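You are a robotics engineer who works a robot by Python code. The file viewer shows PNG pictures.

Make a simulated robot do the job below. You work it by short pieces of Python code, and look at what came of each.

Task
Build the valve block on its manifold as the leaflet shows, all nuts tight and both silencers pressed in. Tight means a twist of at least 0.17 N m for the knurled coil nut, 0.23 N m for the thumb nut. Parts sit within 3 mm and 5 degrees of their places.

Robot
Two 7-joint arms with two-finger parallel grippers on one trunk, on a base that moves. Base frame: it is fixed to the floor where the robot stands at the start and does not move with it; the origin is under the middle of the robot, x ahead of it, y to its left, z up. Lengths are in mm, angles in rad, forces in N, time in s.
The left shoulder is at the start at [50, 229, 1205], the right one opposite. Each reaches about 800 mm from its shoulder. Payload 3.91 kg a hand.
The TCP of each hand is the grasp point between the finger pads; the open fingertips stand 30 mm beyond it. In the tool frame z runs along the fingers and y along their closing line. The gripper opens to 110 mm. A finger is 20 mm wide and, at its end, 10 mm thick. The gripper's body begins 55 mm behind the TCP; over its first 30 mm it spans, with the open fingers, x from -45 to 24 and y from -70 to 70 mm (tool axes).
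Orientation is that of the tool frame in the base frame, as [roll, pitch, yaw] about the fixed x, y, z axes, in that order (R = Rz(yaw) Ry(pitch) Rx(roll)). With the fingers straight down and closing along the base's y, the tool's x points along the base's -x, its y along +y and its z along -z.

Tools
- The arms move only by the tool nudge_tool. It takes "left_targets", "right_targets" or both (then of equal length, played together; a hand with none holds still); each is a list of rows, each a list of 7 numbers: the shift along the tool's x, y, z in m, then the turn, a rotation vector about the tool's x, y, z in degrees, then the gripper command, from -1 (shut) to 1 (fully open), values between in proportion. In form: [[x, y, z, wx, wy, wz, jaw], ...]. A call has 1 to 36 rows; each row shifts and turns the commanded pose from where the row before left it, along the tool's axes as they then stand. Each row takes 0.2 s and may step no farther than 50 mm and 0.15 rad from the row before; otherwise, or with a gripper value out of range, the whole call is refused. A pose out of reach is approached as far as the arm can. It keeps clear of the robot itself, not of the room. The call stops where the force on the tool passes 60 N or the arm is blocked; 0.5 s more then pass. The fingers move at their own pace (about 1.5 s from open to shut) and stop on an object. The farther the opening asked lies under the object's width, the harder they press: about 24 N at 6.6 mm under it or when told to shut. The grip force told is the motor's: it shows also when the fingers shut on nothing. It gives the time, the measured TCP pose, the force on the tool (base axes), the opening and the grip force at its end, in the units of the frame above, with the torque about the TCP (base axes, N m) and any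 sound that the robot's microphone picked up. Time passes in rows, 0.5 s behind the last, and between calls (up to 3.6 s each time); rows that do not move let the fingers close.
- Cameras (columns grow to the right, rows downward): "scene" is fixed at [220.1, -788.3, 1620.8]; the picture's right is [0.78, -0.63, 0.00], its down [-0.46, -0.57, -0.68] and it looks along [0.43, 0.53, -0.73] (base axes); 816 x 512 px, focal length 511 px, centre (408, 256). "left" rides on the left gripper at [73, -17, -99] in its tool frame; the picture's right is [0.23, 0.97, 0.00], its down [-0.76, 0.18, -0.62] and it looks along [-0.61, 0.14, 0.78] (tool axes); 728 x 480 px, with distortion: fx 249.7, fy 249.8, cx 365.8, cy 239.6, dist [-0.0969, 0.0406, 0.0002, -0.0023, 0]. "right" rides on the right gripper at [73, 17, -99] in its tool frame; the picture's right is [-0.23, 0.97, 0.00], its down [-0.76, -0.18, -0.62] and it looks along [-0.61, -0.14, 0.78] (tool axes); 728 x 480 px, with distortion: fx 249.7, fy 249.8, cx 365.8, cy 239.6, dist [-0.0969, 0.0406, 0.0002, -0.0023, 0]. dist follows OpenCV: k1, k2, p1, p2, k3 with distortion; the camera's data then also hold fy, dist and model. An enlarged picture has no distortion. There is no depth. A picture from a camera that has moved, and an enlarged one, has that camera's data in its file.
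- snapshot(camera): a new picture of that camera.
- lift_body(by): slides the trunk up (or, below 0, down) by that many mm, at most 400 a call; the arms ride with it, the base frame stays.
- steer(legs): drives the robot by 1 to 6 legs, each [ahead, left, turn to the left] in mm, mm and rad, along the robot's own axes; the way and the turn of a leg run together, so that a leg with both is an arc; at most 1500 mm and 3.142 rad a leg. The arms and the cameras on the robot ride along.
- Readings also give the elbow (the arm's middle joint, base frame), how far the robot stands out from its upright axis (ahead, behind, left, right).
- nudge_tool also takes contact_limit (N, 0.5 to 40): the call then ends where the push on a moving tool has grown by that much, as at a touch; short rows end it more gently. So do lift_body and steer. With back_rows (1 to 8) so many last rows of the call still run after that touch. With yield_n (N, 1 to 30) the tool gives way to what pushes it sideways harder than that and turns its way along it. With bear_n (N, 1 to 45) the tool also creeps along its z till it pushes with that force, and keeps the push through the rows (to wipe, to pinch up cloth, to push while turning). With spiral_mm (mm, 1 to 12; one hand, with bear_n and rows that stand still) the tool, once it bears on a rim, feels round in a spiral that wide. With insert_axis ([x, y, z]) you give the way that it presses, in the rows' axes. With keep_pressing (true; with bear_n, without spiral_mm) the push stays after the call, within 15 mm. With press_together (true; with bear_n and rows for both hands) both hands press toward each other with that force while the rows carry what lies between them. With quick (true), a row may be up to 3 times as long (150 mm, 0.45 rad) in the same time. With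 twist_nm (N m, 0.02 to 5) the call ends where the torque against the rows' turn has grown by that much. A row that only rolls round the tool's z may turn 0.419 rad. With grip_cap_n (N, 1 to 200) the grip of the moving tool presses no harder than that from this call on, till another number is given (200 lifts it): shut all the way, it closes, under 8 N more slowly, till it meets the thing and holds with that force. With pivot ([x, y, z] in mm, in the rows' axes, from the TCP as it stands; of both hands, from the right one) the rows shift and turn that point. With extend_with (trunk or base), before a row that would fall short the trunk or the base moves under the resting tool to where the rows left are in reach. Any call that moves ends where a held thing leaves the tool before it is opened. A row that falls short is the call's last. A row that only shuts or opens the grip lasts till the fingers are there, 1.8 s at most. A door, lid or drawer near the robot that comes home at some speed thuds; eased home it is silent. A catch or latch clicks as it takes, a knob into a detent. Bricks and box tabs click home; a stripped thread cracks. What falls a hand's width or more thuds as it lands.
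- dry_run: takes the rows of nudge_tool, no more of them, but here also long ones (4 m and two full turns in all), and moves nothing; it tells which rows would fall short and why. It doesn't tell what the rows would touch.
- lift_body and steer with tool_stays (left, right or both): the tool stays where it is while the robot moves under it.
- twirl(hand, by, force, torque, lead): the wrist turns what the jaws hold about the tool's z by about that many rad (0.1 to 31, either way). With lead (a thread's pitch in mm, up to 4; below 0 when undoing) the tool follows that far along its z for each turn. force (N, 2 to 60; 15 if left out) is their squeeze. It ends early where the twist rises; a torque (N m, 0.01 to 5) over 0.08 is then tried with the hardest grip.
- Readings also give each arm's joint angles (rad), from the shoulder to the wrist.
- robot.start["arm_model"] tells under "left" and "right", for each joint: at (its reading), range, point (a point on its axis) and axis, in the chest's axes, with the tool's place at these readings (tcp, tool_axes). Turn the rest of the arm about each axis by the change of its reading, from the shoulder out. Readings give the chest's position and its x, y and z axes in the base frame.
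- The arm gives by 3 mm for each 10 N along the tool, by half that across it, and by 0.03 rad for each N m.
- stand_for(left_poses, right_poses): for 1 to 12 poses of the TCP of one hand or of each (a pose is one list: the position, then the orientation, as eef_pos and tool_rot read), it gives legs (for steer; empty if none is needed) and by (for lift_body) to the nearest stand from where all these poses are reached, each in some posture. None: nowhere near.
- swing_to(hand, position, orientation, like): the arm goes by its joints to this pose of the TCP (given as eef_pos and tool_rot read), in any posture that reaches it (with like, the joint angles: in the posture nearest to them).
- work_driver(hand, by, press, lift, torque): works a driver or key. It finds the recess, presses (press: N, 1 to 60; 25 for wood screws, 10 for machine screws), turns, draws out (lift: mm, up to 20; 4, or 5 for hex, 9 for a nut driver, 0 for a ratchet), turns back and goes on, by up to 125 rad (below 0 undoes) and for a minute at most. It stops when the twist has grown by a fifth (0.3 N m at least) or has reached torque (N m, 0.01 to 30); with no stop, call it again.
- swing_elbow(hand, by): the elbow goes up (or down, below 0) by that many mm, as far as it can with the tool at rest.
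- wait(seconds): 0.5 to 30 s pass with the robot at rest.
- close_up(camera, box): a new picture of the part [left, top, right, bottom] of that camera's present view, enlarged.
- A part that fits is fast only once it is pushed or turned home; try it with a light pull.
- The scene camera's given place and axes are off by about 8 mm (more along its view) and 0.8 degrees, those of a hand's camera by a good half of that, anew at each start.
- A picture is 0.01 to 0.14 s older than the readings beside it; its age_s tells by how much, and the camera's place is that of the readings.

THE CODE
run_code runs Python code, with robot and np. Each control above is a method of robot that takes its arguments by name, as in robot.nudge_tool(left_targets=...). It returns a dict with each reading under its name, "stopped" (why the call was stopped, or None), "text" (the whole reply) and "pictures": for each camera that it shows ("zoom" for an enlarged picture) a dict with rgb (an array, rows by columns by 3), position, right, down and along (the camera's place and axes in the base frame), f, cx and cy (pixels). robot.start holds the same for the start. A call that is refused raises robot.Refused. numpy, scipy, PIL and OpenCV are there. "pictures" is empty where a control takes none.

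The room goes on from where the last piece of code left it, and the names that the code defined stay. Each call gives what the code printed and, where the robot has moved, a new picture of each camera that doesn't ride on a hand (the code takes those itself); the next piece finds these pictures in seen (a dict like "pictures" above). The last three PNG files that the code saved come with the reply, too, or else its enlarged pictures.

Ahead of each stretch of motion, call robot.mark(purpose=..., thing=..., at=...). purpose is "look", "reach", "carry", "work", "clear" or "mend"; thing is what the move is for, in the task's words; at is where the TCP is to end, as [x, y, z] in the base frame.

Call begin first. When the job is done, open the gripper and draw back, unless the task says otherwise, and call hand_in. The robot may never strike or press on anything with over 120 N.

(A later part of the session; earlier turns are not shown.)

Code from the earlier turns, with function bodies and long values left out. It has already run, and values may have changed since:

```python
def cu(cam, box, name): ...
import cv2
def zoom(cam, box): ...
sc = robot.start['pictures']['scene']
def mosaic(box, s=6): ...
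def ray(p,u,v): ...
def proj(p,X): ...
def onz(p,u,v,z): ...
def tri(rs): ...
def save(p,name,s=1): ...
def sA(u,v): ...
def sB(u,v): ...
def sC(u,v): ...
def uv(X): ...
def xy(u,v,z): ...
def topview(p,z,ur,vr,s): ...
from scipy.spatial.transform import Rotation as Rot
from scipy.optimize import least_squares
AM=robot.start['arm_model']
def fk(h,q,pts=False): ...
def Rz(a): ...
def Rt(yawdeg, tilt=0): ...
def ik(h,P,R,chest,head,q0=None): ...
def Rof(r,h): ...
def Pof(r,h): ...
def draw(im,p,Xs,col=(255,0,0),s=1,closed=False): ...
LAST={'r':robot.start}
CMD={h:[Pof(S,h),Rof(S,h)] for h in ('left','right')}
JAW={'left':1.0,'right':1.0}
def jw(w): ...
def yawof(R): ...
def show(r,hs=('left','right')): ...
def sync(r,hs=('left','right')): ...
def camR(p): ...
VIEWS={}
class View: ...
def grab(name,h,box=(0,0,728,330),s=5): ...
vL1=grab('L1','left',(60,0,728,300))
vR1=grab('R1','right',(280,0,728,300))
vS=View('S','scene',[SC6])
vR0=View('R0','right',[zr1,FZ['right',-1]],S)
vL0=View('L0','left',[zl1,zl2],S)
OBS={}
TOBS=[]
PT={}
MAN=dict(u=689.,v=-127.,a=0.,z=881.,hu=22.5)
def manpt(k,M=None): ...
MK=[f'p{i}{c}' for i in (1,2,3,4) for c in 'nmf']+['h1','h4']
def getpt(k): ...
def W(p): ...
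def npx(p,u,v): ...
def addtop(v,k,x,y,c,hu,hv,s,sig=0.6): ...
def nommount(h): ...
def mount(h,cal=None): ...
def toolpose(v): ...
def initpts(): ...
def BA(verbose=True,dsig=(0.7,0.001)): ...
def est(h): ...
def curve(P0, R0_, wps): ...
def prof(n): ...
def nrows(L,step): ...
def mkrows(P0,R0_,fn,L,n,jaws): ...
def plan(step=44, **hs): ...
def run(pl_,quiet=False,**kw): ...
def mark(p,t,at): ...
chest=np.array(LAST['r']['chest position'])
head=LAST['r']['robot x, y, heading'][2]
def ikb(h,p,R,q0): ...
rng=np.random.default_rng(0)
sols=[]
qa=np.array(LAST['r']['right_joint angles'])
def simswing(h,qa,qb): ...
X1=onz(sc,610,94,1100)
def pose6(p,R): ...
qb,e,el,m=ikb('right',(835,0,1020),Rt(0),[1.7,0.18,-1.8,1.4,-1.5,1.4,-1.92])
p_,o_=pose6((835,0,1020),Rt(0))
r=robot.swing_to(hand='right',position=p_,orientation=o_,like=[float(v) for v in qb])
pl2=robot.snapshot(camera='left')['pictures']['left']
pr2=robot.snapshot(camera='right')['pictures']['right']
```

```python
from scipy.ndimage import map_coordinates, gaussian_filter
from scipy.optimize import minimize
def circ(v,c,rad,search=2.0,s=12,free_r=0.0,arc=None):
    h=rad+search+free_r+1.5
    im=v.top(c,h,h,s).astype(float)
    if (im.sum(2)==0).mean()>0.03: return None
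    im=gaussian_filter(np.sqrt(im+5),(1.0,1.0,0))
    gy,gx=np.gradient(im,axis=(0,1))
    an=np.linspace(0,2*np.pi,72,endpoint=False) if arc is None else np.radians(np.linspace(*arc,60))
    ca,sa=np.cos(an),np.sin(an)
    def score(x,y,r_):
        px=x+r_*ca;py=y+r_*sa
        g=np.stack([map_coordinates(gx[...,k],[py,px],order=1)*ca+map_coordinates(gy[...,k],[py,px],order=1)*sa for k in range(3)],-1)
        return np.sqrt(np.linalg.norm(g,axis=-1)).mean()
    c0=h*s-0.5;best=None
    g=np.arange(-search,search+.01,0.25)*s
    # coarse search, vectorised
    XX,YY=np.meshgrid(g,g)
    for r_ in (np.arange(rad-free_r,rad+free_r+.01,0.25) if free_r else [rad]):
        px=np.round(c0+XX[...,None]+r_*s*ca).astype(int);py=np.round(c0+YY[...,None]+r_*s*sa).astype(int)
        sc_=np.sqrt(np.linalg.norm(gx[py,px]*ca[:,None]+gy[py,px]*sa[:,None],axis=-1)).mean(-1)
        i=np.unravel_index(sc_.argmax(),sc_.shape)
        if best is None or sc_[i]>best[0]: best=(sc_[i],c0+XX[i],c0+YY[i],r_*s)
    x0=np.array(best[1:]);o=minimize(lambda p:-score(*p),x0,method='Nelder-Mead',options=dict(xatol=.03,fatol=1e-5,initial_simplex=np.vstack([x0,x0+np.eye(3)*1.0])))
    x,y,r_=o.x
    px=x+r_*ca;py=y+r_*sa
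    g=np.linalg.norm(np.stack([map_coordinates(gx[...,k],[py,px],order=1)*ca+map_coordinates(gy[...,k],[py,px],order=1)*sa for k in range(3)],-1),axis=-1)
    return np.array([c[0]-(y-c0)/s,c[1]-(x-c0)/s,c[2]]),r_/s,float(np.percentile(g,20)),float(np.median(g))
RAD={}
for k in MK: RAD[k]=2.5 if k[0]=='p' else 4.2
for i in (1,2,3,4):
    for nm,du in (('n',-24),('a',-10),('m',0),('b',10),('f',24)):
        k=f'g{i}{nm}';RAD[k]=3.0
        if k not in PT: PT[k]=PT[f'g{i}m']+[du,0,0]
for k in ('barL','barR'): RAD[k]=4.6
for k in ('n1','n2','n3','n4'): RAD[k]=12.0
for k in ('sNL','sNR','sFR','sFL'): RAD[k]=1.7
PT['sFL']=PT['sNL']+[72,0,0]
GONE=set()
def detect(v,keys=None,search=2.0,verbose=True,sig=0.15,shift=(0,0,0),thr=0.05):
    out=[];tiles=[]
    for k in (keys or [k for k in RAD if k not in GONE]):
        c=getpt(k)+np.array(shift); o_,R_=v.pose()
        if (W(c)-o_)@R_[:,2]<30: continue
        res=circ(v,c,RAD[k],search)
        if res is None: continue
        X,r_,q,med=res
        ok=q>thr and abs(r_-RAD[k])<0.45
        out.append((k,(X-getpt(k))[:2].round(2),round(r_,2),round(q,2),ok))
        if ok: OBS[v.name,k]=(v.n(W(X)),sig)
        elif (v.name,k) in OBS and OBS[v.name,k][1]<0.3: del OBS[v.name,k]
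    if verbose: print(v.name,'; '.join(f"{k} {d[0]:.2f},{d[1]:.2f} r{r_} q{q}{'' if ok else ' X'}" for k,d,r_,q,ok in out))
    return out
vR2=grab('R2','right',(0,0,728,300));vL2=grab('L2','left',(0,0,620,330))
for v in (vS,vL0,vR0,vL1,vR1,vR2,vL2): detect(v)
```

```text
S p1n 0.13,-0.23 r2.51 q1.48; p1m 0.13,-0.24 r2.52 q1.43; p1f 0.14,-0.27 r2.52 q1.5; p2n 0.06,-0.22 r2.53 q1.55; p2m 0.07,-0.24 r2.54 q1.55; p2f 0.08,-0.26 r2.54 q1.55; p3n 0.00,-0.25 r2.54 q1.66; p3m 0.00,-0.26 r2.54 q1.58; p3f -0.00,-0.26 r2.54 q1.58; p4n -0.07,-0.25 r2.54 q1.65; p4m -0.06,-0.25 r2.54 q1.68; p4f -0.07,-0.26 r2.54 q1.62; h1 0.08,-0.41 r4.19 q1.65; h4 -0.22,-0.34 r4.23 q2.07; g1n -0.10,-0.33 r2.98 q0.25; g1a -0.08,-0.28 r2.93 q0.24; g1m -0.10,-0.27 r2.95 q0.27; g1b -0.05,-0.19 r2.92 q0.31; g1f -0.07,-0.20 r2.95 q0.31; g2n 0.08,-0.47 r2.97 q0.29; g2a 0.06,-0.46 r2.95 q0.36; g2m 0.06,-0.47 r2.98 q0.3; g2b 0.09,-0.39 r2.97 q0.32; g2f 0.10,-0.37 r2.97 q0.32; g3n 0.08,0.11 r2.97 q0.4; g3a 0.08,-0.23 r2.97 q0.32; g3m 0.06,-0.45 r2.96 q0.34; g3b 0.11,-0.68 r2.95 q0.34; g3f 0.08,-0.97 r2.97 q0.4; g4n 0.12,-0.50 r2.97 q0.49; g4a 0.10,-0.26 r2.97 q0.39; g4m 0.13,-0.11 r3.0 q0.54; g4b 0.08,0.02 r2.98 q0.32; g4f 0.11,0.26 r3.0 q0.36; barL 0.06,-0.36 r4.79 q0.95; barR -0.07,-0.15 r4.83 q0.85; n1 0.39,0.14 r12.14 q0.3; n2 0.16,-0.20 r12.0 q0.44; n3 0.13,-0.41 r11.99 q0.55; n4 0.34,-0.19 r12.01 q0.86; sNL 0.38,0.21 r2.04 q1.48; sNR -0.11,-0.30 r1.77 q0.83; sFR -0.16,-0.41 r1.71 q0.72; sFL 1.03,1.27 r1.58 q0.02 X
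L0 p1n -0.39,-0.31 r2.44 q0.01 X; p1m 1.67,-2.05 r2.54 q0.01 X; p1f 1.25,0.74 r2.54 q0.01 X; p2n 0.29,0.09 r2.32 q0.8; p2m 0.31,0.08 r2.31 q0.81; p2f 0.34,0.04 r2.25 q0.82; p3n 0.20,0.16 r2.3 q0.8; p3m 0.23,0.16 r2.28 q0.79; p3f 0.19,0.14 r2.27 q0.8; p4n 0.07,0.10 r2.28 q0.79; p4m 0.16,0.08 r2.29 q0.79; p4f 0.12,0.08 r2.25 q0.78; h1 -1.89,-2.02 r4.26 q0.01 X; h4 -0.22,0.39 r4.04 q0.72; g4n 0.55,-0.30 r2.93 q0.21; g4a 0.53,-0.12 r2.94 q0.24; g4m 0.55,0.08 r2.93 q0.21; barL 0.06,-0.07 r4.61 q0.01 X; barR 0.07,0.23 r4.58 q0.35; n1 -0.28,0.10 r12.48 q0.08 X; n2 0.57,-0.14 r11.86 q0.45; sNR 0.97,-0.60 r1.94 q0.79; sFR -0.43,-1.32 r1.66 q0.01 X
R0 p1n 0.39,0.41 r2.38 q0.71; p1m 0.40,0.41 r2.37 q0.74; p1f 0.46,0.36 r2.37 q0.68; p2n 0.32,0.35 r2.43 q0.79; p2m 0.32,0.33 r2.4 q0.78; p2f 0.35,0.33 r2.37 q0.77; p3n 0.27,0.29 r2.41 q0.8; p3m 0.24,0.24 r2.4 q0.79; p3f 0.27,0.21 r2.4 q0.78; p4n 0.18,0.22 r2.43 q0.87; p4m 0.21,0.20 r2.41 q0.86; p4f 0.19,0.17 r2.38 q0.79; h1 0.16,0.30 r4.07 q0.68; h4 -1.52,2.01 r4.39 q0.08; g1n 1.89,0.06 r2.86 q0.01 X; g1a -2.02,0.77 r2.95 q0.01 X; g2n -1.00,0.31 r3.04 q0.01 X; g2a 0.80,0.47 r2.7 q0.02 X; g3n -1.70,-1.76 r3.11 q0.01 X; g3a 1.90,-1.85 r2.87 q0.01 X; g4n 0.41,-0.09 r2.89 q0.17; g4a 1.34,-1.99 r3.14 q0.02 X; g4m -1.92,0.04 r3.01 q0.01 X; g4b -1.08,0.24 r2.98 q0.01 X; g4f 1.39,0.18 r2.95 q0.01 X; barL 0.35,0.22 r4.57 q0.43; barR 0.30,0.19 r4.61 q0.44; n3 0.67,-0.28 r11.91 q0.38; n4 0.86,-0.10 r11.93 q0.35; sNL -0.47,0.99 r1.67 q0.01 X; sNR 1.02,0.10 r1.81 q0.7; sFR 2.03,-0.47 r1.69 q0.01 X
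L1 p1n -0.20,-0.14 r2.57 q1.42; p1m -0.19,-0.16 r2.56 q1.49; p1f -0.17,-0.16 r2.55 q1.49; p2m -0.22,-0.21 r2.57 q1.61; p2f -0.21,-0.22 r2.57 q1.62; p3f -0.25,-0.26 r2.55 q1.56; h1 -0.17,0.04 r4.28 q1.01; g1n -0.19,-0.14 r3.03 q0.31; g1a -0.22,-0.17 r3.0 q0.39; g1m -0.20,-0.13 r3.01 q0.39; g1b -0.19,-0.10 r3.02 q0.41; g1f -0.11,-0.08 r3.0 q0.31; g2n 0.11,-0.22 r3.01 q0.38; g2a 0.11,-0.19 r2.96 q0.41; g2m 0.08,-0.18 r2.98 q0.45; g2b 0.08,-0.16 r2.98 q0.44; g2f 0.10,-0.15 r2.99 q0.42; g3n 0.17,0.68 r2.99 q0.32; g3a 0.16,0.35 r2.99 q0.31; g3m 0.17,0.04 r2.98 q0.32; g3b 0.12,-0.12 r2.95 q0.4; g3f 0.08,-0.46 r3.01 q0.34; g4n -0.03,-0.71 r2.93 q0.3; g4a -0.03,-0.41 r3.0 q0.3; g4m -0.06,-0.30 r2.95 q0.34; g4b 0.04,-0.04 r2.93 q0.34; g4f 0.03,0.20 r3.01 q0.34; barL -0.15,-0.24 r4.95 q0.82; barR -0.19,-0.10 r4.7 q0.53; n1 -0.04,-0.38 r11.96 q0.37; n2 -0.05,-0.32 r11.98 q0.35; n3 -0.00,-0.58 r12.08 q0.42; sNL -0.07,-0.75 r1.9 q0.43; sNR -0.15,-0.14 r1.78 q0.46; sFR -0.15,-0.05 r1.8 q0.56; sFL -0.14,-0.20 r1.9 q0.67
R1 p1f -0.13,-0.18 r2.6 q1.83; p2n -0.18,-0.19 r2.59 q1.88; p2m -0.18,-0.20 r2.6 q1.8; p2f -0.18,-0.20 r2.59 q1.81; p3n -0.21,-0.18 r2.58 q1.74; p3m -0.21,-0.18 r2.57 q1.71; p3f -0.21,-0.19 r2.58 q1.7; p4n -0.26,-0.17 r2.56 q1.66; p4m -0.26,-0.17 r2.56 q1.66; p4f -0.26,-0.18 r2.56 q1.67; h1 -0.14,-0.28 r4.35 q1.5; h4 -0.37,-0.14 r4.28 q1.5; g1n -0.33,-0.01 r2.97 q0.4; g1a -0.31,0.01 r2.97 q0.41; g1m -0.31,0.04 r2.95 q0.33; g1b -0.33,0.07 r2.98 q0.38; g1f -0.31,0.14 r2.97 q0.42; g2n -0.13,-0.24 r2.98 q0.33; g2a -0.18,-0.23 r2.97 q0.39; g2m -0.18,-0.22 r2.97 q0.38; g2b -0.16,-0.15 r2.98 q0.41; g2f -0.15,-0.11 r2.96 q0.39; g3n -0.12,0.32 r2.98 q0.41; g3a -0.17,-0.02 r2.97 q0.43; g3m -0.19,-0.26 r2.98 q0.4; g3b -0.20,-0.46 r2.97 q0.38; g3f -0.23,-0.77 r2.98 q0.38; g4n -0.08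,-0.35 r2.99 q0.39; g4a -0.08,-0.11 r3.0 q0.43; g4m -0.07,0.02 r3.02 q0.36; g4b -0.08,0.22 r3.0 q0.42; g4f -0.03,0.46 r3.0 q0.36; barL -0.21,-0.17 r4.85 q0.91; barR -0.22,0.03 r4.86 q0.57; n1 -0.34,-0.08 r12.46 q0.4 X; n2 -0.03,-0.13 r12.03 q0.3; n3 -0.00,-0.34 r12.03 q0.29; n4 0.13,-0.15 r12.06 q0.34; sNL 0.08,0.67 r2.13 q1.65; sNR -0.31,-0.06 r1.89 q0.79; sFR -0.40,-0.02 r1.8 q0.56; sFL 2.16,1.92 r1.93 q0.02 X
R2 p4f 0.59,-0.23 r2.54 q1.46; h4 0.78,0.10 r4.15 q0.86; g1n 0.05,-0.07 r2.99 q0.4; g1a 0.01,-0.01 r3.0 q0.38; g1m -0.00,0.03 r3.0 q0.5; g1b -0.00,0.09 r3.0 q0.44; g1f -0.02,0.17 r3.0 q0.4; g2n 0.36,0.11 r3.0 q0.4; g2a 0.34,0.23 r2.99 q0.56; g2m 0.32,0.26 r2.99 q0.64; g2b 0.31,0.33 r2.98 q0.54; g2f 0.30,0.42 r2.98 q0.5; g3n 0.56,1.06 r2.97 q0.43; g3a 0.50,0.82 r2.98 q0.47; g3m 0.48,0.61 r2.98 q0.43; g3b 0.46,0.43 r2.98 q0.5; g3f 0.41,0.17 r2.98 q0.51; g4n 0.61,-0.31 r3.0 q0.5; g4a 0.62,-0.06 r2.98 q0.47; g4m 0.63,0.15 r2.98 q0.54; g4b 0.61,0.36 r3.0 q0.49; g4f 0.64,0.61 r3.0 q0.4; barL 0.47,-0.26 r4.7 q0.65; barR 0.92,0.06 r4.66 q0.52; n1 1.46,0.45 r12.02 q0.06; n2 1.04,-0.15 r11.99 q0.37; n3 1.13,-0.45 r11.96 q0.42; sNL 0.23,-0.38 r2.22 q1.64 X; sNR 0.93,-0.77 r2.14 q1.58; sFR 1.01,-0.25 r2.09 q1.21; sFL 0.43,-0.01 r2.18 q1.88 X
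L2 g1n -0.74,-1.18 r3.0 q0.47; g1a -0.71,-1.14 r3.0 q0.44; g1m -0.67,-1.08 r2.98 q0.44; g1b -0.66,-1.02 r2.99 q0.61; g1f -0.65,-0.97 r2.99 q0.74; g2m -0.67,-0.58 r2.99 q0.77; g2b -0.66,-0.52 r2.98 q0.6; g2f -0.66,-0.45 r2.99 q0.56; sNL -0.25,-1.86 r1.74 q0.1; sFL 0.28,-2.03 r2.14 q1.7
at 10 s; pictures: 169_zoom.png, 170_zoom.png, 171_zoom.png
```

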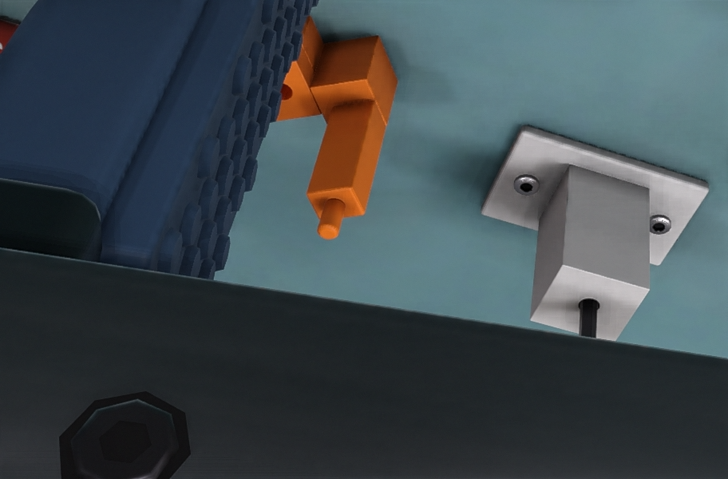

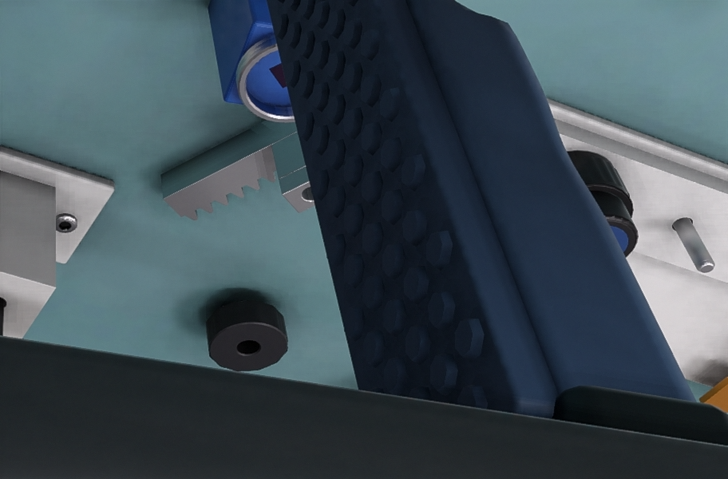

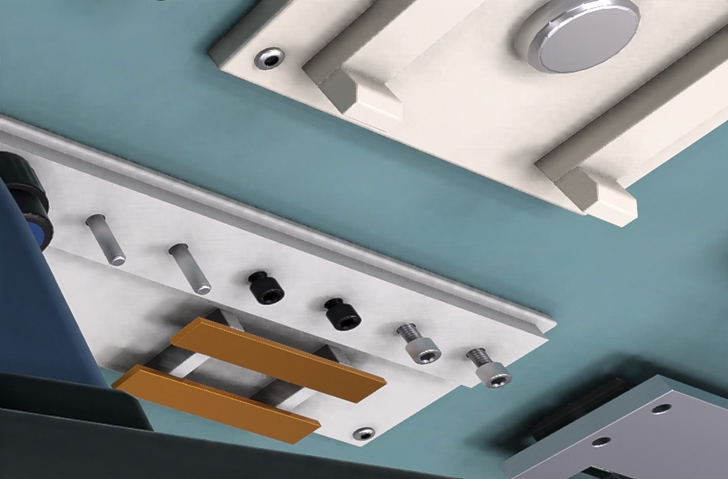

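```python
for k in ('sNL','sNR','sFR','sFL'):
    RAD.pop(k)
    for key in [x for x in OBS if x[1]==k]: OBS[key]=(OBS[key][0],1.0)
for key in [('R0','h4'),('R2','n1'),('L2','sNL'),('L2','sFL')]: OBS.pop(key,None)
for key in OBS:
    if key[1] in ('n1','n2','n3','n4') and OBS[key][1]<0.3: OBS[key]=(OBS[key][0],0.29)
BA()
for i in (1,2,3,4):
    a,b=PT[f'g{i}n'],PT[f'g{i}f'];print(i,((a+b)/2).round(2),np.linalg.norm(b-a).round(2),np.degrees(np.arctan2(b[1]-a[1],b[0]-a[0])).round(2))
print(PT['barL'],PT['barR'],np.linalg.norm(PT['barL']-PT['barR']))
for v in (vR2,vL2):
    P,R=toolpose(v);print(uv(P).round(2),yawof(R).round(2))
save(vR2.top((860,-80,PT['g1m'][2]),60,140,5),'g.png')
```

```text
left [ 0.78 -1.41 10.98] [ 0.442  0.205 -0.393] sd [0.47 0.54 0.91] [0.095 0.072 0.073]
right [ 1.48 -1.4  -0.85] [-0.247  0.848  0.039] sd [0.45 0.5  0.9 ] [0.091 0.064 0.068]
scene [-3.47 -0.98 25.24] [ 0.04   0.051 -0.52 ] sd [1.23 1.06 0.92] [0.058 0.078 0.081]
{'u': 688.9864, 'v': -120.1803, 'a': 0.003, 'z': 878.192, 'hu': 21.9239} [0.673 0.486 0.001 0.861 0.055]
L0 23 rms 0.18 d [-0.44 -0.08 -0.23] [0.5 0.5 0.3]
L1 38 rms 0.1 d [ 0.06  0.07 -0.04] [-0.6  0.1 -0.4]
L2 8 rms 0.02 d [ 0.43  0.21 -0.08] [ 0.1 -0.3  0.3]
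R0 23 rms 0.14 d [-0.22  0.47 -0.29] [-0.1 -0.3  1.1]
R1 44 rms 0.06 d [ 0.35 -0.53  0.51] [0.1 0.4 0.3]
R2 28 rms 0.07 d [-0.18 -0.21  0.18] [ 0.1 -0.4 -1.3]
S 51 rms 0.1 d [-0.  0. -0.] [-0. -0.  0.]
worst [('L0', 'n1', array([0.06, 0.85])), ('S', 'stud1', array([0.04, 0.65])), ('L1', 'p2n', array([-0.05, -0.53])), ('R0', 'n2', array([0.12, 0.51]))]
1 [858.6   20.38 864.55] 48.01 0.18
2 [864.61 -30.64 864.56] 48.01 0.15
3 [865.17 -88.6  864.53] 47.99 -1.3
4 [ 846.06 -165.22  855.57] 48.04 0.96
[774.44379711 -68.84887048 856.04179313] [ 781.19193497 -308.79374399  856.10118092] 240.03975340536763
[8.35660e+02 4.90000e-01 1.01968e+03] [-0.11  0.03  0.11]
[ 710.11  329.55 1061.27] [0.02 0.12 9.99]
at 10 s; pictures: g.png
```

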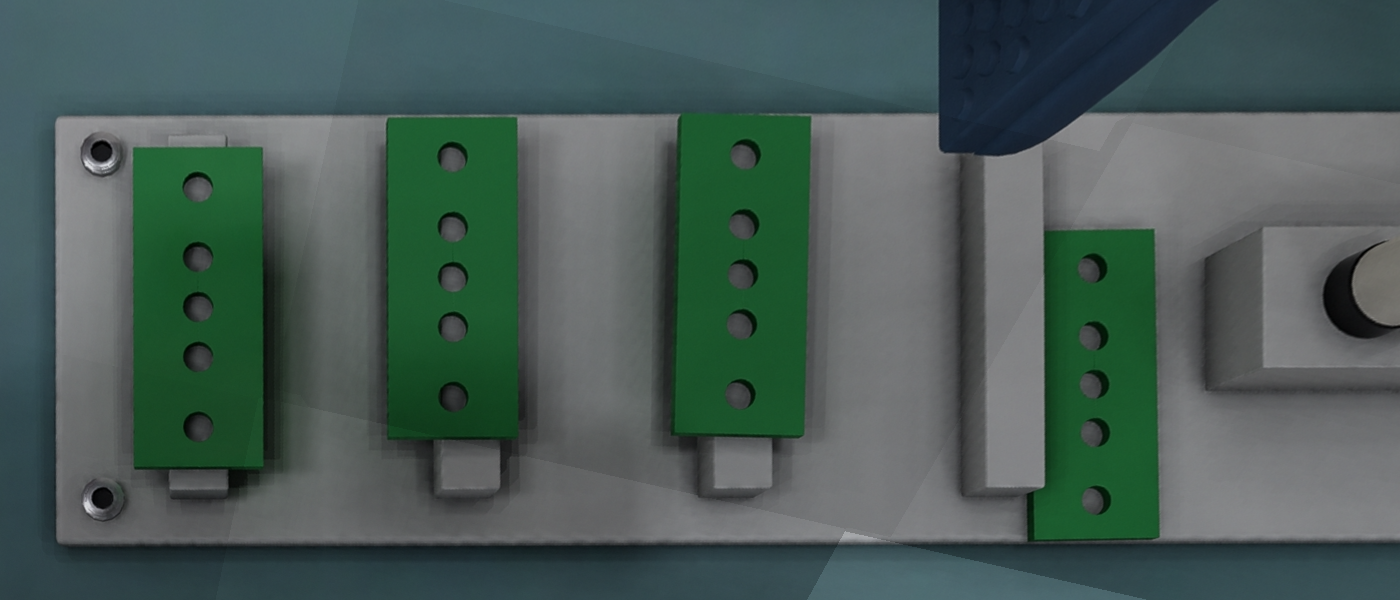

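```python
CMD['right']=[W((835.5,0.1,1019.7)),Rt(0.1)]
CMD['left']=[W((710.1,329.9,1060.3)),Rt(10)]
def plan(step=44,**hs):
    cs={}
    for h,d in hs.items():
        P0,R0_=CMD[h]; cs[h]=(P0,R0_)+curve(P0,R0_,d['wps'])
    n=max(nrows(c[3],step) for c in cs.values());out={}
    for h,d in hs.items():
        j=d.get('jaw',JAW[h]);k=int(d.get('at',0)*n)
        out[h+'_targets']=mkrows(*cs[h],n,[JAW[h]]*k+[j]*(n-k))
    return out
def integ(P,R,rows):
    for w in rows:
        P=P+R@np.array(w[:3])*1000;R=R@Rot.from_rotvec(np.radians(w[3:6])).as_matrix()
    return [P,R]
def resync(h,r=None):
    r=r or LAST['r'];P,R=est(h)
    CMD[h]=[(P+Pof(r,h))/2,Rot.from_matrix([R,Rof(r,h)]).mean().as_matrix()]
def run(pl_,quiet=False,**kw):
    r=robot.nudge_tool(**pl_,**kw); LAST['r']=r
    hs=[k[:-8] for k in pl_]
    for h in hs:
        JAW[h]=pl_[h+'_targets'][-1][6]
        if r['stopped'] or 'bear_n' in kw or 'yield_n' in kw: resync(h,r)
        else: CMD[h]=integ(*CMD[h],pl_[h+'_targets'])
    if not quiet:
        show(r,hs)
        for h in hs: print('  cmd',uv(CMD[h][0]).round(2),yawof(CMD[h][1]).round(2))
    return r
def grip(h,j,**kw): return run({h+'_targets':[[0,0,0,0,0,0,j]]},**kw)
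def pic(h,name='h.png',box=(270,110,462,290),s=1):
    p=zoom(h,list(box));save(p,name,s);return p
mark('reach','gasket',(858.6,20.4,889))
r=run(plan(step=22,right=dict(wps=[((856,18,945),Rt(0.18)),((858.6,20.4,915),Rt(0.18)),((858.6,20.4,889.3),Rt(0.18))],jaw=jw(40))))
v=grab('R3','right',(150,90,520,300),s=4)
detect(v,[f'g{i}{c}' for i in (1,2,3,4) for c in 'nambf'])
p=pic('right',box=(250,120,490,280),s=1.5)
```

```text
t 12.0 stopped: None
  right uv [859.1  21.  889.3] rpy [-0.09 -0.06  0.03] w 40.2 g 0.1 F [-0.5  0.5  0.3] T [ 0.02  0.03 -0.01] q [ 1.48  0.12 -1.84  1.28 -1.58  1.28 -1.96]
  > right joints allow a turn about the tool's z of: [4.887, -0.873]
  cmd [858.6  20.4 889.3] [0.   0.   0.18]
R3 g1n -0.26,0.58 r2.98 q0.55; g1a -0.31,0.59 r2.98 q0.55; g1m -0.33,0.57 r2.98 q0.7; g1b -0.34,0.57 r2.99 q0.73; g1f -0.43,0.58 r2.99 q0.84; g2n -0.29,0.88 r2.99 q0.49; g2a -0.32,0.82 r2.98 q0.55; g2m -0.36,0.79 r2.93 q0.22; g2b -1.74,-0.14 r2.96 q0.02 X; g2f 2.22,1.58 r2.92 q0.03 X; g3n -0.30,1.15 r2.99 q0.66; g3a -0.33,1.08 r2.98 q0.54; g3m -0.37,1.11 r2.97 q0.47; g3b -0.41,1.08 r2.98 q0.52; g3f -0.44,1.08 r2.98 q0.5
at 12 s; pictures: scene, h.png
```

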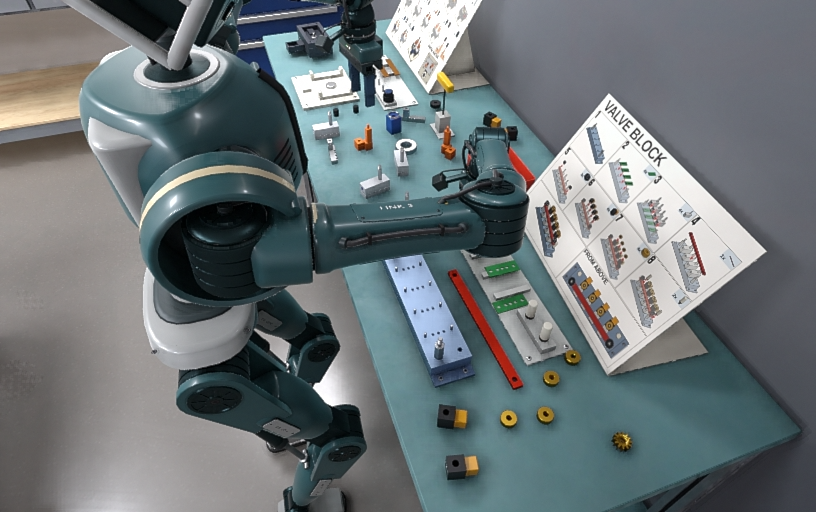

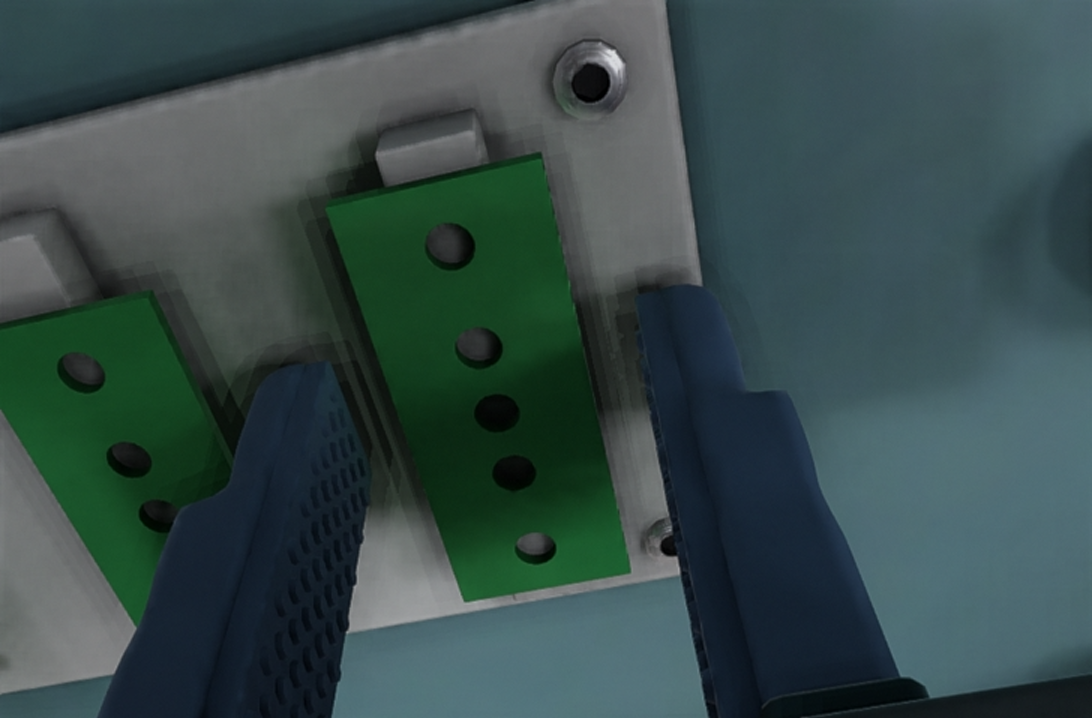

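```python
TOBS.append(('right',npx(p,331/1.5,363/1.5),np.array([9.3,-20.1,30.]),1.0))
TOBS.append(('right',npx(p,637/1.5,295/1.5),np.array([9.3,20.1,30.]),1.0))
BA()
P,R=toolpose(v);print(uv(P).round(2),yawof(R).round(2),PT['g1m'])
om,Rm=mount('right')
for h,n,Xt,s in TOBS:
    om,Rm=mount(h);d=Rm@np.r_[n,1];print(h,Xt,(om+d*(30-om[2])/d[2]).round(2))
mark('reach','gasket',(858.6,20.4,889))
r=grip('right',-1,grip_cap_n=15)
v=grab('R4','right',(150,90,520,300),s=4)
detect(v,[f'g{i}{c}' for i in (1,2,3) for c in 'nambf'])
p=pic('right',box=(250,120,490,280),s=1.5)
```

```text
code14:77: RuntimeWarning: invalid value encountered in sqrt
  sd=np.sqrt(np.diag(np.linalg.inv(s.jac.T@s.jac)))
left [ 0.76 -1.44 11.18] [ 0.451  0.215 -0.396] sd [0.46 0.53 0.89] [0.088 0.068 0.071]
right [ 1.44 -1.33 -0.67] [-0.233  0.846  0.03 ] sd [0.38 0.43 0.88] [0.084 0.06  0.064]
scene [-3.23 -0.98 25.39] [ 0.033  0.039 -0.518] sd [1.17 1.04 0.89] [0.055 0.071 0.077]
{'u': 689.0641, 'v': -120.1379, 'a': 0.0031, 'z': 877.9477, 'hu': 21.9256} [0.604 0.438 0.001 0.832 0.055]
L0 23 rms 0.18 d [-0.42 -0.11 -0.23] [0.4 0.5 0.3]
L1 38 rms 0.1 d [ 0.09  0.09 -0.08] [-0.6  0.1 -0.4]
L2 8 rms 0.02 d [ 0.4   0.24 -0.11] [ 0.1 -0.3  0.3]
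R0 23 rms 0.14 d [-0.22  0.52 -0.34] [ 0.  -0.3  1.1]
R1 44 rms 0.06 d [ 0.39 -0.41  0.41] [0.1 0.4 0.4]
R2 28 rms 0.07 d [-0.2  -0.07  0.04] [ 0.2 -0.4 -1.3]
R3 13 rms 0.01 d [-0.03 -0.32  0.36] [-0.2  0.1 -0.1]
S 51 rms 0.1 d [-0.  0. -0.] [-0. -0.  0.]
worst [('L0', 'n1', array([0.06, 0.85])), ('S', 'stud1', array([0.04, 0.65])), ('L1', 'p2n', array([-0.05, -0.52])), ('L1', 'sNR', array([-0.51, -0.12]))]
[858.24  20.54 888.79] [-0.1  -0.08  0.13] [858.66984106  20.44486167 864.25292261]
right [  9.3 -55.   30. ] [  8.98 -55.51  30.  ]
right [ -9.3 -55.   30. ] [ -9.78 -55.65  30.  ]
right [ 9.3 55.  30. ] [ 9.82 55.05 30.  ]
right [-9.3 55.  30. ] [-10.17  55.02  30.  ]
left [  9.3 -55.   30. ] [  9.51 -54.62  30.  ]
left [ -9.3 -55.   30. ] [ -9.52 -54.63  30.  ]
left [ 9.3 55.  30. ] [ 9.6  54.61 30.  ]
left [-9.3 55.  30. ] [-9.28 54.93 30.  ]
right [  9.3 -20.1  30. ] [  9.07 -20.82  30.  ]
right [ 9.3 20.1 30. ] [ 9.63 20.91 30.  ]
t 13.0 stopped: None
  right uv [859.1  21.1 889.3] rpy [-0.15 -0.17  0.14] w 25.3 g 13.1 F [-0.3 -0.9  0.3] T [-0.01 -0.    0.01] q [ 1.48  0.12 -1.84  1.28 -1.58  1.28 -1.96]
  > right joints allow a turn about the tool's z of: [4.887, -0.873]
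  cmd [858.6  20.4 889.3] [0.   0.   0.18]
R4 g1n -0.18,0.21 r3.01 q0.6; g1a -0.18,0.25 r2.99 q0.46; g1m -0.18,0.23 r2.99 q0.75; g1b -0.19,0.22 r2.99 q0.8; g1f -0.26,0.21 r3.01 q0.82; g2n -0.24,0.67 r2.99 q0.46; g2a -0.27,0.64 r3.0 q0.52; g2m -0.27,0.68 r2.98 q0.51; g2b -0.30,0.67 r2.98 q0.63; g2f 0.74,-1.52 r3.02 q0.02 X; g3n -0.26,0.87 r2.99 q0.66; g3a -0.29,0.85 r2.98 q0.53; g3m -0.32,0.88 r2.98 q0.44; g3b -0.35,0.85 r2.98 q0.48; g3f -0.39,0.85 r2.98 q0.46
at 13 s; pictures: scene, h.png
```

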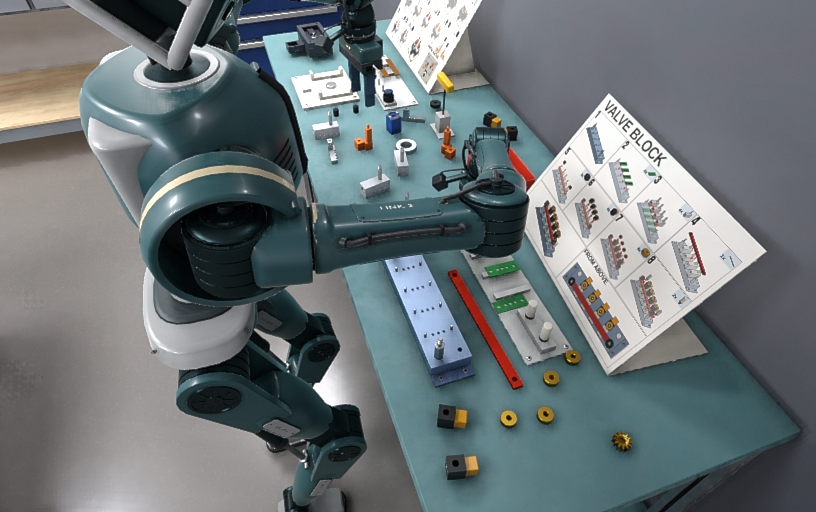

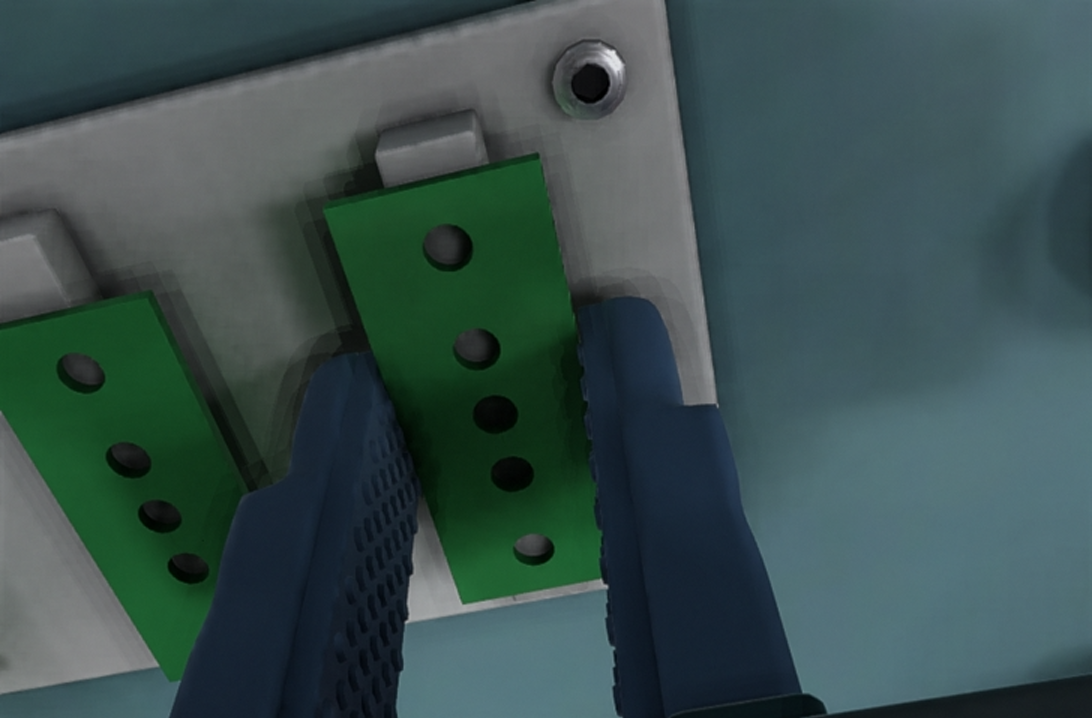

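```python
for i,t in enumerate(TOBS): t[2][1]+=0.75*np.sign(t[2][1])
for c in 'nambf': OBS.pop(('R4','g1'+c),None); GONE.add('g1'+c)
def locate(v,verbose=True):
    ob=[(b,n,s) for (a,b),(n,s) in OBS.items() if a==v.name and (b in MK or b in PT)]
    X=W([getpt(b) for b,_,_ in ob]);N=np.array([o[1] for o in ob]);SG=np.array([o[2] for o in ob])
    def f(d,raw=False):
        o,R=v.pose(d=d);c=(X-o)@R;e=c[:,:2]-N*c[:,2:3]
        if raw: return e
        e=e/SG[:,None]*2; e=e/np.sqrt(np.sqrt(1+(e/2)**2))
        return np.r_[e.ravel(),d/np.repeat((0.8,0.001),3)]
    v.d=least_squares(f,v.d,x_scale=np.repeat((1,.001),3)).x
    P,R=toolpose(v)
    if verbose: print('loc',v.name,len(ob),'rms',np.sqrt((f(v.d,True)**2).mean()).round(3),'d',uv(v.d[:3]).round(2),'tool',uv(P).round(2),yawof(R).round(2),'-cmd',uv(P-CMD[v.cam][0]).round(2))
    return P,R
def station(i,z=None,du=0):
    c,s=np.cos(MAN['a']),np.sin(MAN['a']);l=52*(2.5-i)
    return np.array([MAN['u']+c*du-s*l,MAN['v']+s*du+c*l,MAN['z'] if z is None else z])
AY=lambda: float(np.degrees(MAN['a']))
def heldfit(v,feats,c0,yaw0,search=1.5,zsig=0.7,tsig=0.01,thr=0.12,verbose=True):
    # feats: list of (local xyz in bench-like axes, radius[,arc]); returns bench centre, rpy(deg)
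    ob=[]
    for ft in feats:
        l,rad=ft[:2]
        c=np.array(c0)+Rz(np.radians(yaw0))@np.array(l,float)
        res=circ(v,c,rad,search,arc=ft[2] if len(ft)>2 else None)
        if res is None: continue
        ok=res[2]>thr and abs(res[1]-rad)<0.1*rad+0.15
        if verbose: print('   ',l,(res[0]-c)[:2].round(2),'r',round(res[1],2),'q',round(res[2],2),ok)
        if ok: ob.append((np.array(l,float),v.n(W(res[0]))))
    L_=np.array([o[0] for o in ob]);N=np.array([o[1] for o in ob]);o,R=v.pose()
    def f(x):
        X=W(x[:3]+L_@Rot.from_euler('xyz',x[3:]).as_matrix().T);c=(X-o)@R
        return np.r_[((c[:,:2]-N*c[:,2:3])/0.04).ravel(),(x[2]-c0[2])/zsig,x[3]/tsig,x[4]/tsig,(x[5]-np.radians(yaw0))/0.05]
    s=least_squares(f,np.r_[c0,0,0,np.radians(yaw0)],x_scale=[1,1,1,.01,.01,.01])
    print('held',s.x[:3].round(2),np.degrees(s.x[3:]).round(2),'rms',(0.04*np.sqrt((s.fun[:-4]**2).mean())).round(3))
    return s.x[:3],np.degrees(s.x[3:])
GF=[((d,0,0),3.0) for d in (-24,-10,0,10,24)]
BA(False)
P,R=locate(v)
c,a=heldfit(v,GF,PT['g1m'],0.18,verbose=False)
off=c-uv(P);print('gasket - tcp',off)
t=station(1,895.0)-off;print(t)
mark('carry','gasket',station(1,878+30.5))
r=run(plan(step=36,right=dict(wps=[((857,19.5,915),Rt(AY())),((790,-25,945),Rt(AY())),((t[0]+12,t[1],932),Rt(AY())),(t,Rt(AY()))])))
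v=grab('R5','right',(120,60,560,290),s=4)
detect(v,MK); P,R=locate(v)
c,a=heldfit(v,GF,uv(P)+off,AY())
print('target',station(1),AY())
p=pic('right',box=(250,120,490,280),s=1.5)
```

```text
loc R4 9 rms 0.009 d [ 0.01 -0.4   0.26] tool [858.19  20.56 888.61] [-0.1  -0.09  0.15] -cmd [-0.41  0.16 -0.69]
held [857.71  20.34 865.98] [0.   0.09 0.21] rms 0.011
gasket - tcp [ -0.4780469   -0.21189005 -22.6280313 ]
[688.46584148 -41.87868013 917.6280313 ]
t 15.5 stopped: None
  right uv [686.7 -42.3 917.1] rpy [-0.15  0.   -0.03] w 25.4 g 13.6 F [0.6 0.5 0.3] T [0.05 0.01 0.02] q [ 1.59  0.42 -1.92  2.12 -1.74  1.28 -1.42]
  > right joints allow a turn about the tool's z of: [4.538, -1.571]
  cmd [688.47 -41.88 917.63] [0.   0.   0.21]
R5 p1n -2.08,-2.01 r2.54 q0.02 X; p1m 0.77,-0.70 r2.6 q0.03 X; p1f -0.33,-1.51 r1.21 q0.12 X; p2n 0.63,-1.40 r2.59 q1.72; p2m 0.79,-1.44 r2.61 q1.66; p2f 0.95,-1.45 r2.6 q1.75; p3n 0.60,-2.30 r2.6 q1.51; p3m 0.78,-2.34 r2.58 q1.49; p3f 0.95,-2.37 r2.59 q1.41; p4n 0.57,-3.25 r2.56 q1.29; p4m 0.75,-3.27 r2.55 q1.31; p4f 0.92,-3.32 r2.55 q1.23; h1 1.04,-0.02 r4.38 q0.85; h4 0.89,-2.99 r3.54 q0.14 X
loc R5 10 rms 0.022 d [ 0.4   0.09 -2.06] tool [688.1  -42.19 916.75] [-0.12 -0.06  0.08] -cmd [-0.36 -0.31 -0.88]
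    (-24, 0, 0) [0.01 0.04] r 3.02 q 0.66 True
    (-10, 0, 0) [-0.  0.] r 3.01 q 0.54 True
    (0, 0, 0) [-0.02 -0.04] r 3.02 q 0.48 True
    (10, 0, 0) [-0.04 -0.01] r 3.05 q 0.46 True
    (24, 0, 0) [-0.04 -0.02] r 3.01 q 0.85 True
held [687.7  -42.43 893.96] [0.   0.   0.14] rms 0.014
target [687.98779458 -42.09057018 879.39608937] 0.20772531698310956
at 15 s; pictures: scene, h.png
```

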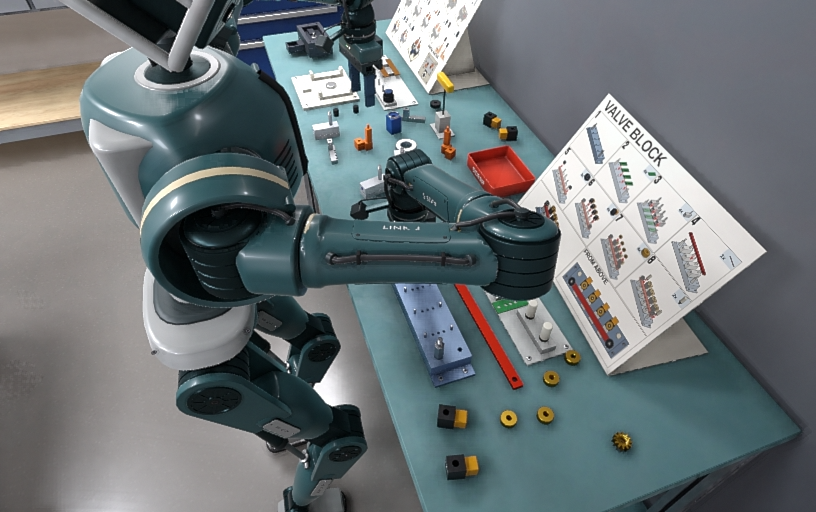

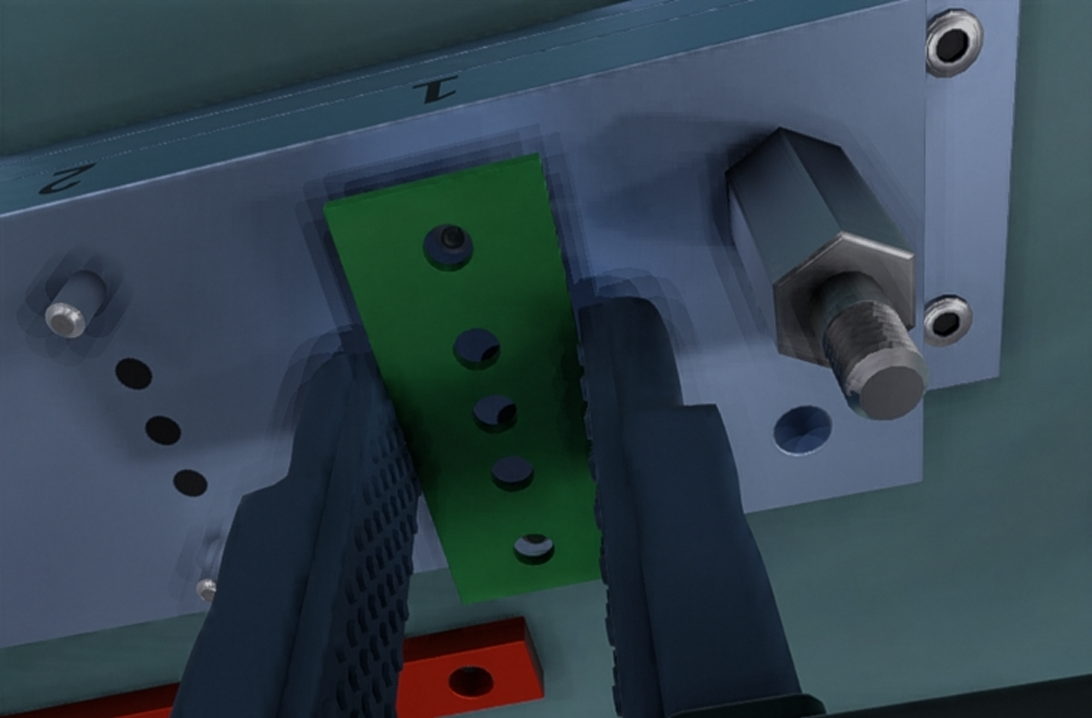

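```python
BA()
P,R=toolpose(v)
c,a=heldfit(v,GF,uv(P)+off,AY(),verbose=False)
d=station(1)-c;print(d,AY()-a[2])
cm=uv(CMD['right'][0])
w1=cm+[d[0],d[1],-1.0];w2=cm+[d[0],d[1],-11]
r=run(plan(step=2.0,right=dict(wps=[(w1,Rt(AY()+0.05)),(w2,Rt(AY()+0.05))])),contact_limit=4)
v=grab('R6','right',(120,60,560,290),s=4)
detect(v,MK,verbose=False); P,R=locate(v)
c,a=heldfit(v,GF,uv(P)+off,AY(),verbose=False)
p=pic('right',box=(250,120,490,280),s=1.5)
```

```text
left [ 0.81 -1.04  9.32] [ 0.473  0.25  -0.402] sd [0.46 0.53 0.88] [0.085 0.065 0.07 ]
right [ 1.26 -1.02 -2.24] [-0.201  0.888  0.017] sd [0.38 0.42 0.87] [0.078 0.056 0.06 ]
scene [-3.49 -1.76 24.16] [ 0.045  0.001 -0.52 ] sd [1.15 1.02 0.87] [0.053 0.067 0.075]
{'u': 688.1439, 'v': -120.0819, 'a': 0.0035, 'z': 879.6635, 'hu': 21.9173} [0.568 0.414 0.001 0.818 0.053]
L0 23 rms 0.19 d [-0.45  0.03 -0.05] [0.5 0.4 0.3]
L1 38 rms 0.1 d [ 0.16  0.18 -0.13] [-0.6  0.2 -0.4]
L2 8 rms 0.01 d [ 0.34  0.27 -0.13] [ 0.1 -0.2  0.3]
R0 23 rms 0.14 d [-0.15  0.53 -0.05] [-0.  -0.5  1.1]
R1 44 rms 0.06 d [ 0.48 -0.46  0.52] [-0.1  0.4  0.2]
R2 28 rms 0.08 d [-0.3  -0.07  0.32] [ 0.  -0.2 -1.4]
R3 13 rms 0.01 d [-0.23 -0.32  0.63] [-0.2  0.1 -0.2]
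R4 9 rms 0.01 d [-0.13 -0.45  0.57] [-0.3  0.1 -0.1]
R5 10 rms 0.03 d [ 0.28  0.21 -1.64] [ 0.7 -0.1  0.5]
S 51 rms 0.1 d [-0.  0. -0.] [-0. -0.  0.]
worst [('L0', 'n1', array([0.07, 0.84])), ('S', 'stud1', array([0.04, 0.65])), ('L1', 'p2n', array([-0.05, -0.52])), ('L1', 'sNR', array([-0.52, -0.12]))]
held [687.53 -42.39 894.34] [-0.    0.08  0.12] rms 0.015
[  0.33609181   0.30893437 -14.67244576] 0.07781473763035054
t 16.9 stopped: stopped in row 5 (right hand): the force on the tool changed by as much as was asked; the commanded pose now lies on the row's line, as far along as the tool got
  right uv [689.2 -41.9 915.7] rpy [-0.09 -0.06  0.03] w 25.4 g 13.0 F [-1.2 -0.9  0. ] T [ 0.01  0.03 -0.01] q [ 1.58  0.41 -1.92  2.11 -1.74  1.27 -1.42]
  > right joints allow a turn about the tool's z of: [4.538, -1.571]
  > stopped in row 5 (right hand): the force on the tool changed by as much as was asked; the commanded pose now lies on the row's line, as far along as the tool got
  cmd [689.26 -41.64 915.75] [-0.11 -0.01  0.05]
loc R6 11 rms 0.635 d [-0.12 -0.44 -0.36] tool [689.21 -41.76 915.43] [-0.12  0.03  0.09] -cmd [-0.05 -0.12 -0.32]
held [688.71 -41.99 892.62] [-0.    0.22  0.17] rms 0.016
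at 17 s; pictures: scene, h.png
```

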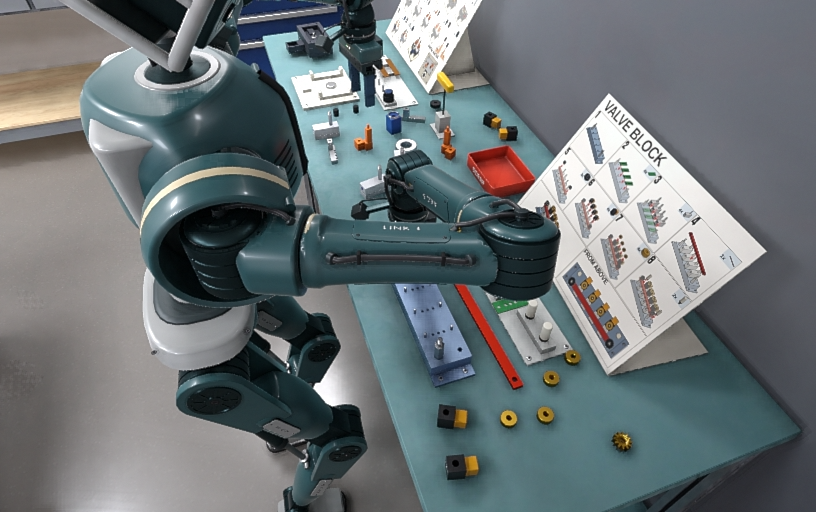

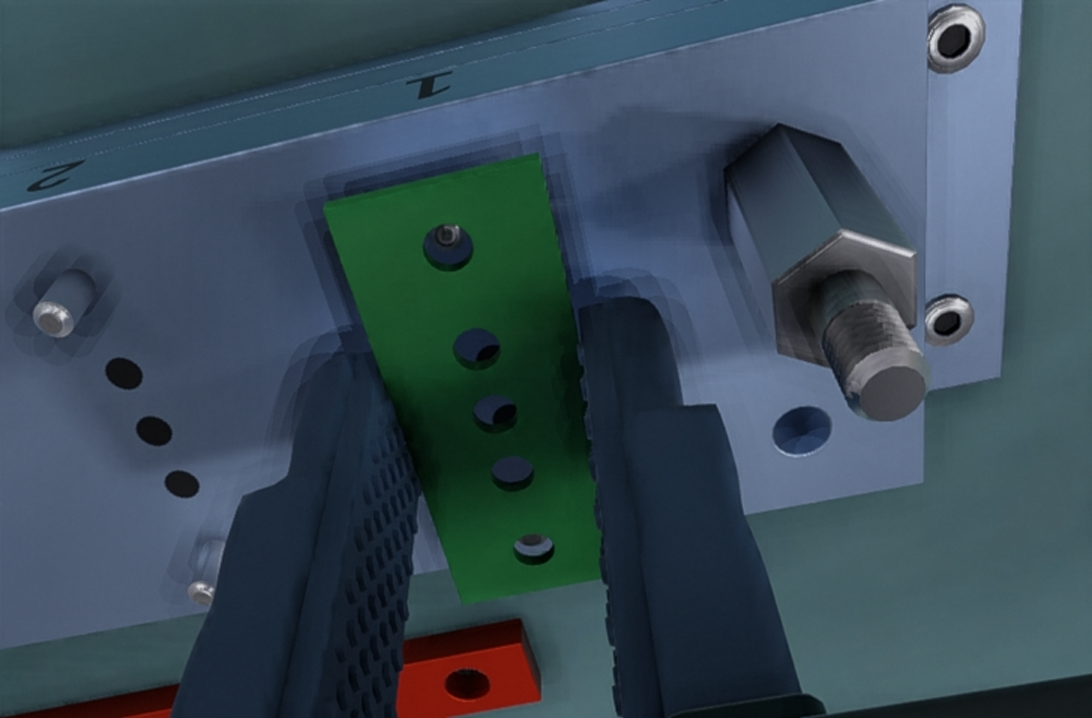

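```python
for key in [x for x in OBS if x[0]=='R6']: del OBS[key]
detect(v,MK,thr=0.5); P,R=locate(v)
c,a=heldfit(v,GF,uv(P)+off,AY(),verbose=False);print(station(1))
ims=[]
for vv in (v,VIEWS['R5'],vR1,vS):
    row=[]
    for i,du in ((1,-24),(2,-24),(3,-24),(3,24),(1,24)):
        im=vv.top(station(i,MAN['z']+10,du),7,7,20);im=np.clip(im*1.5,0,255).astype(np.uint8)
        for rr in (1.5,2.5): cv2.circle(im,(140,140),int(rr*20),(255,0,0),1)
        row.append(im)
    ims.append(np.hstack(row))
save(np.vstack(ims),'pins.png')
```

```text
R6 p1n -2.03,-1.78 r2.52 q0.02 X; p1m -0.44,-0.21 r2.12 q0.04 X; p1f -0.68,-0.46 r1.83 q0.13 X; p2n 0.05,0.01 r2.56 q1.74; p2m 0.05,0.01 r2.57 q1.69; p2f 0.04,0.01 r2.57 q1.78; p3n 0.00,-0.00 r2.55 q1.56; p3m 0.01,-0.00 r2.54 q1.52; p3f 0.00,-0.00 r2.55 q1.44; p4n -0.02,0.01 r2.52 q1.33; p4m -0.03,0.01 r2.51 q1.35; p4f -0.04,0.02 r2.5 q1.31; h1 -0.00,0.03 r4.31 q0.89
loc R6 10 rms 0.017 d [-0.13 -0.47 -0.4 ] tool [689.2  -41.78 915.39] [-0.12  0.03  0.1 ] -cmd [-0.06 -0.14 -0.35]
held [688.7  -42.01 892.59] [-0.    0.22  0.18] rms 0.016
[687.86854024 -42.08237142 879.66348524]
at 17 s; pictures: pins.png
```

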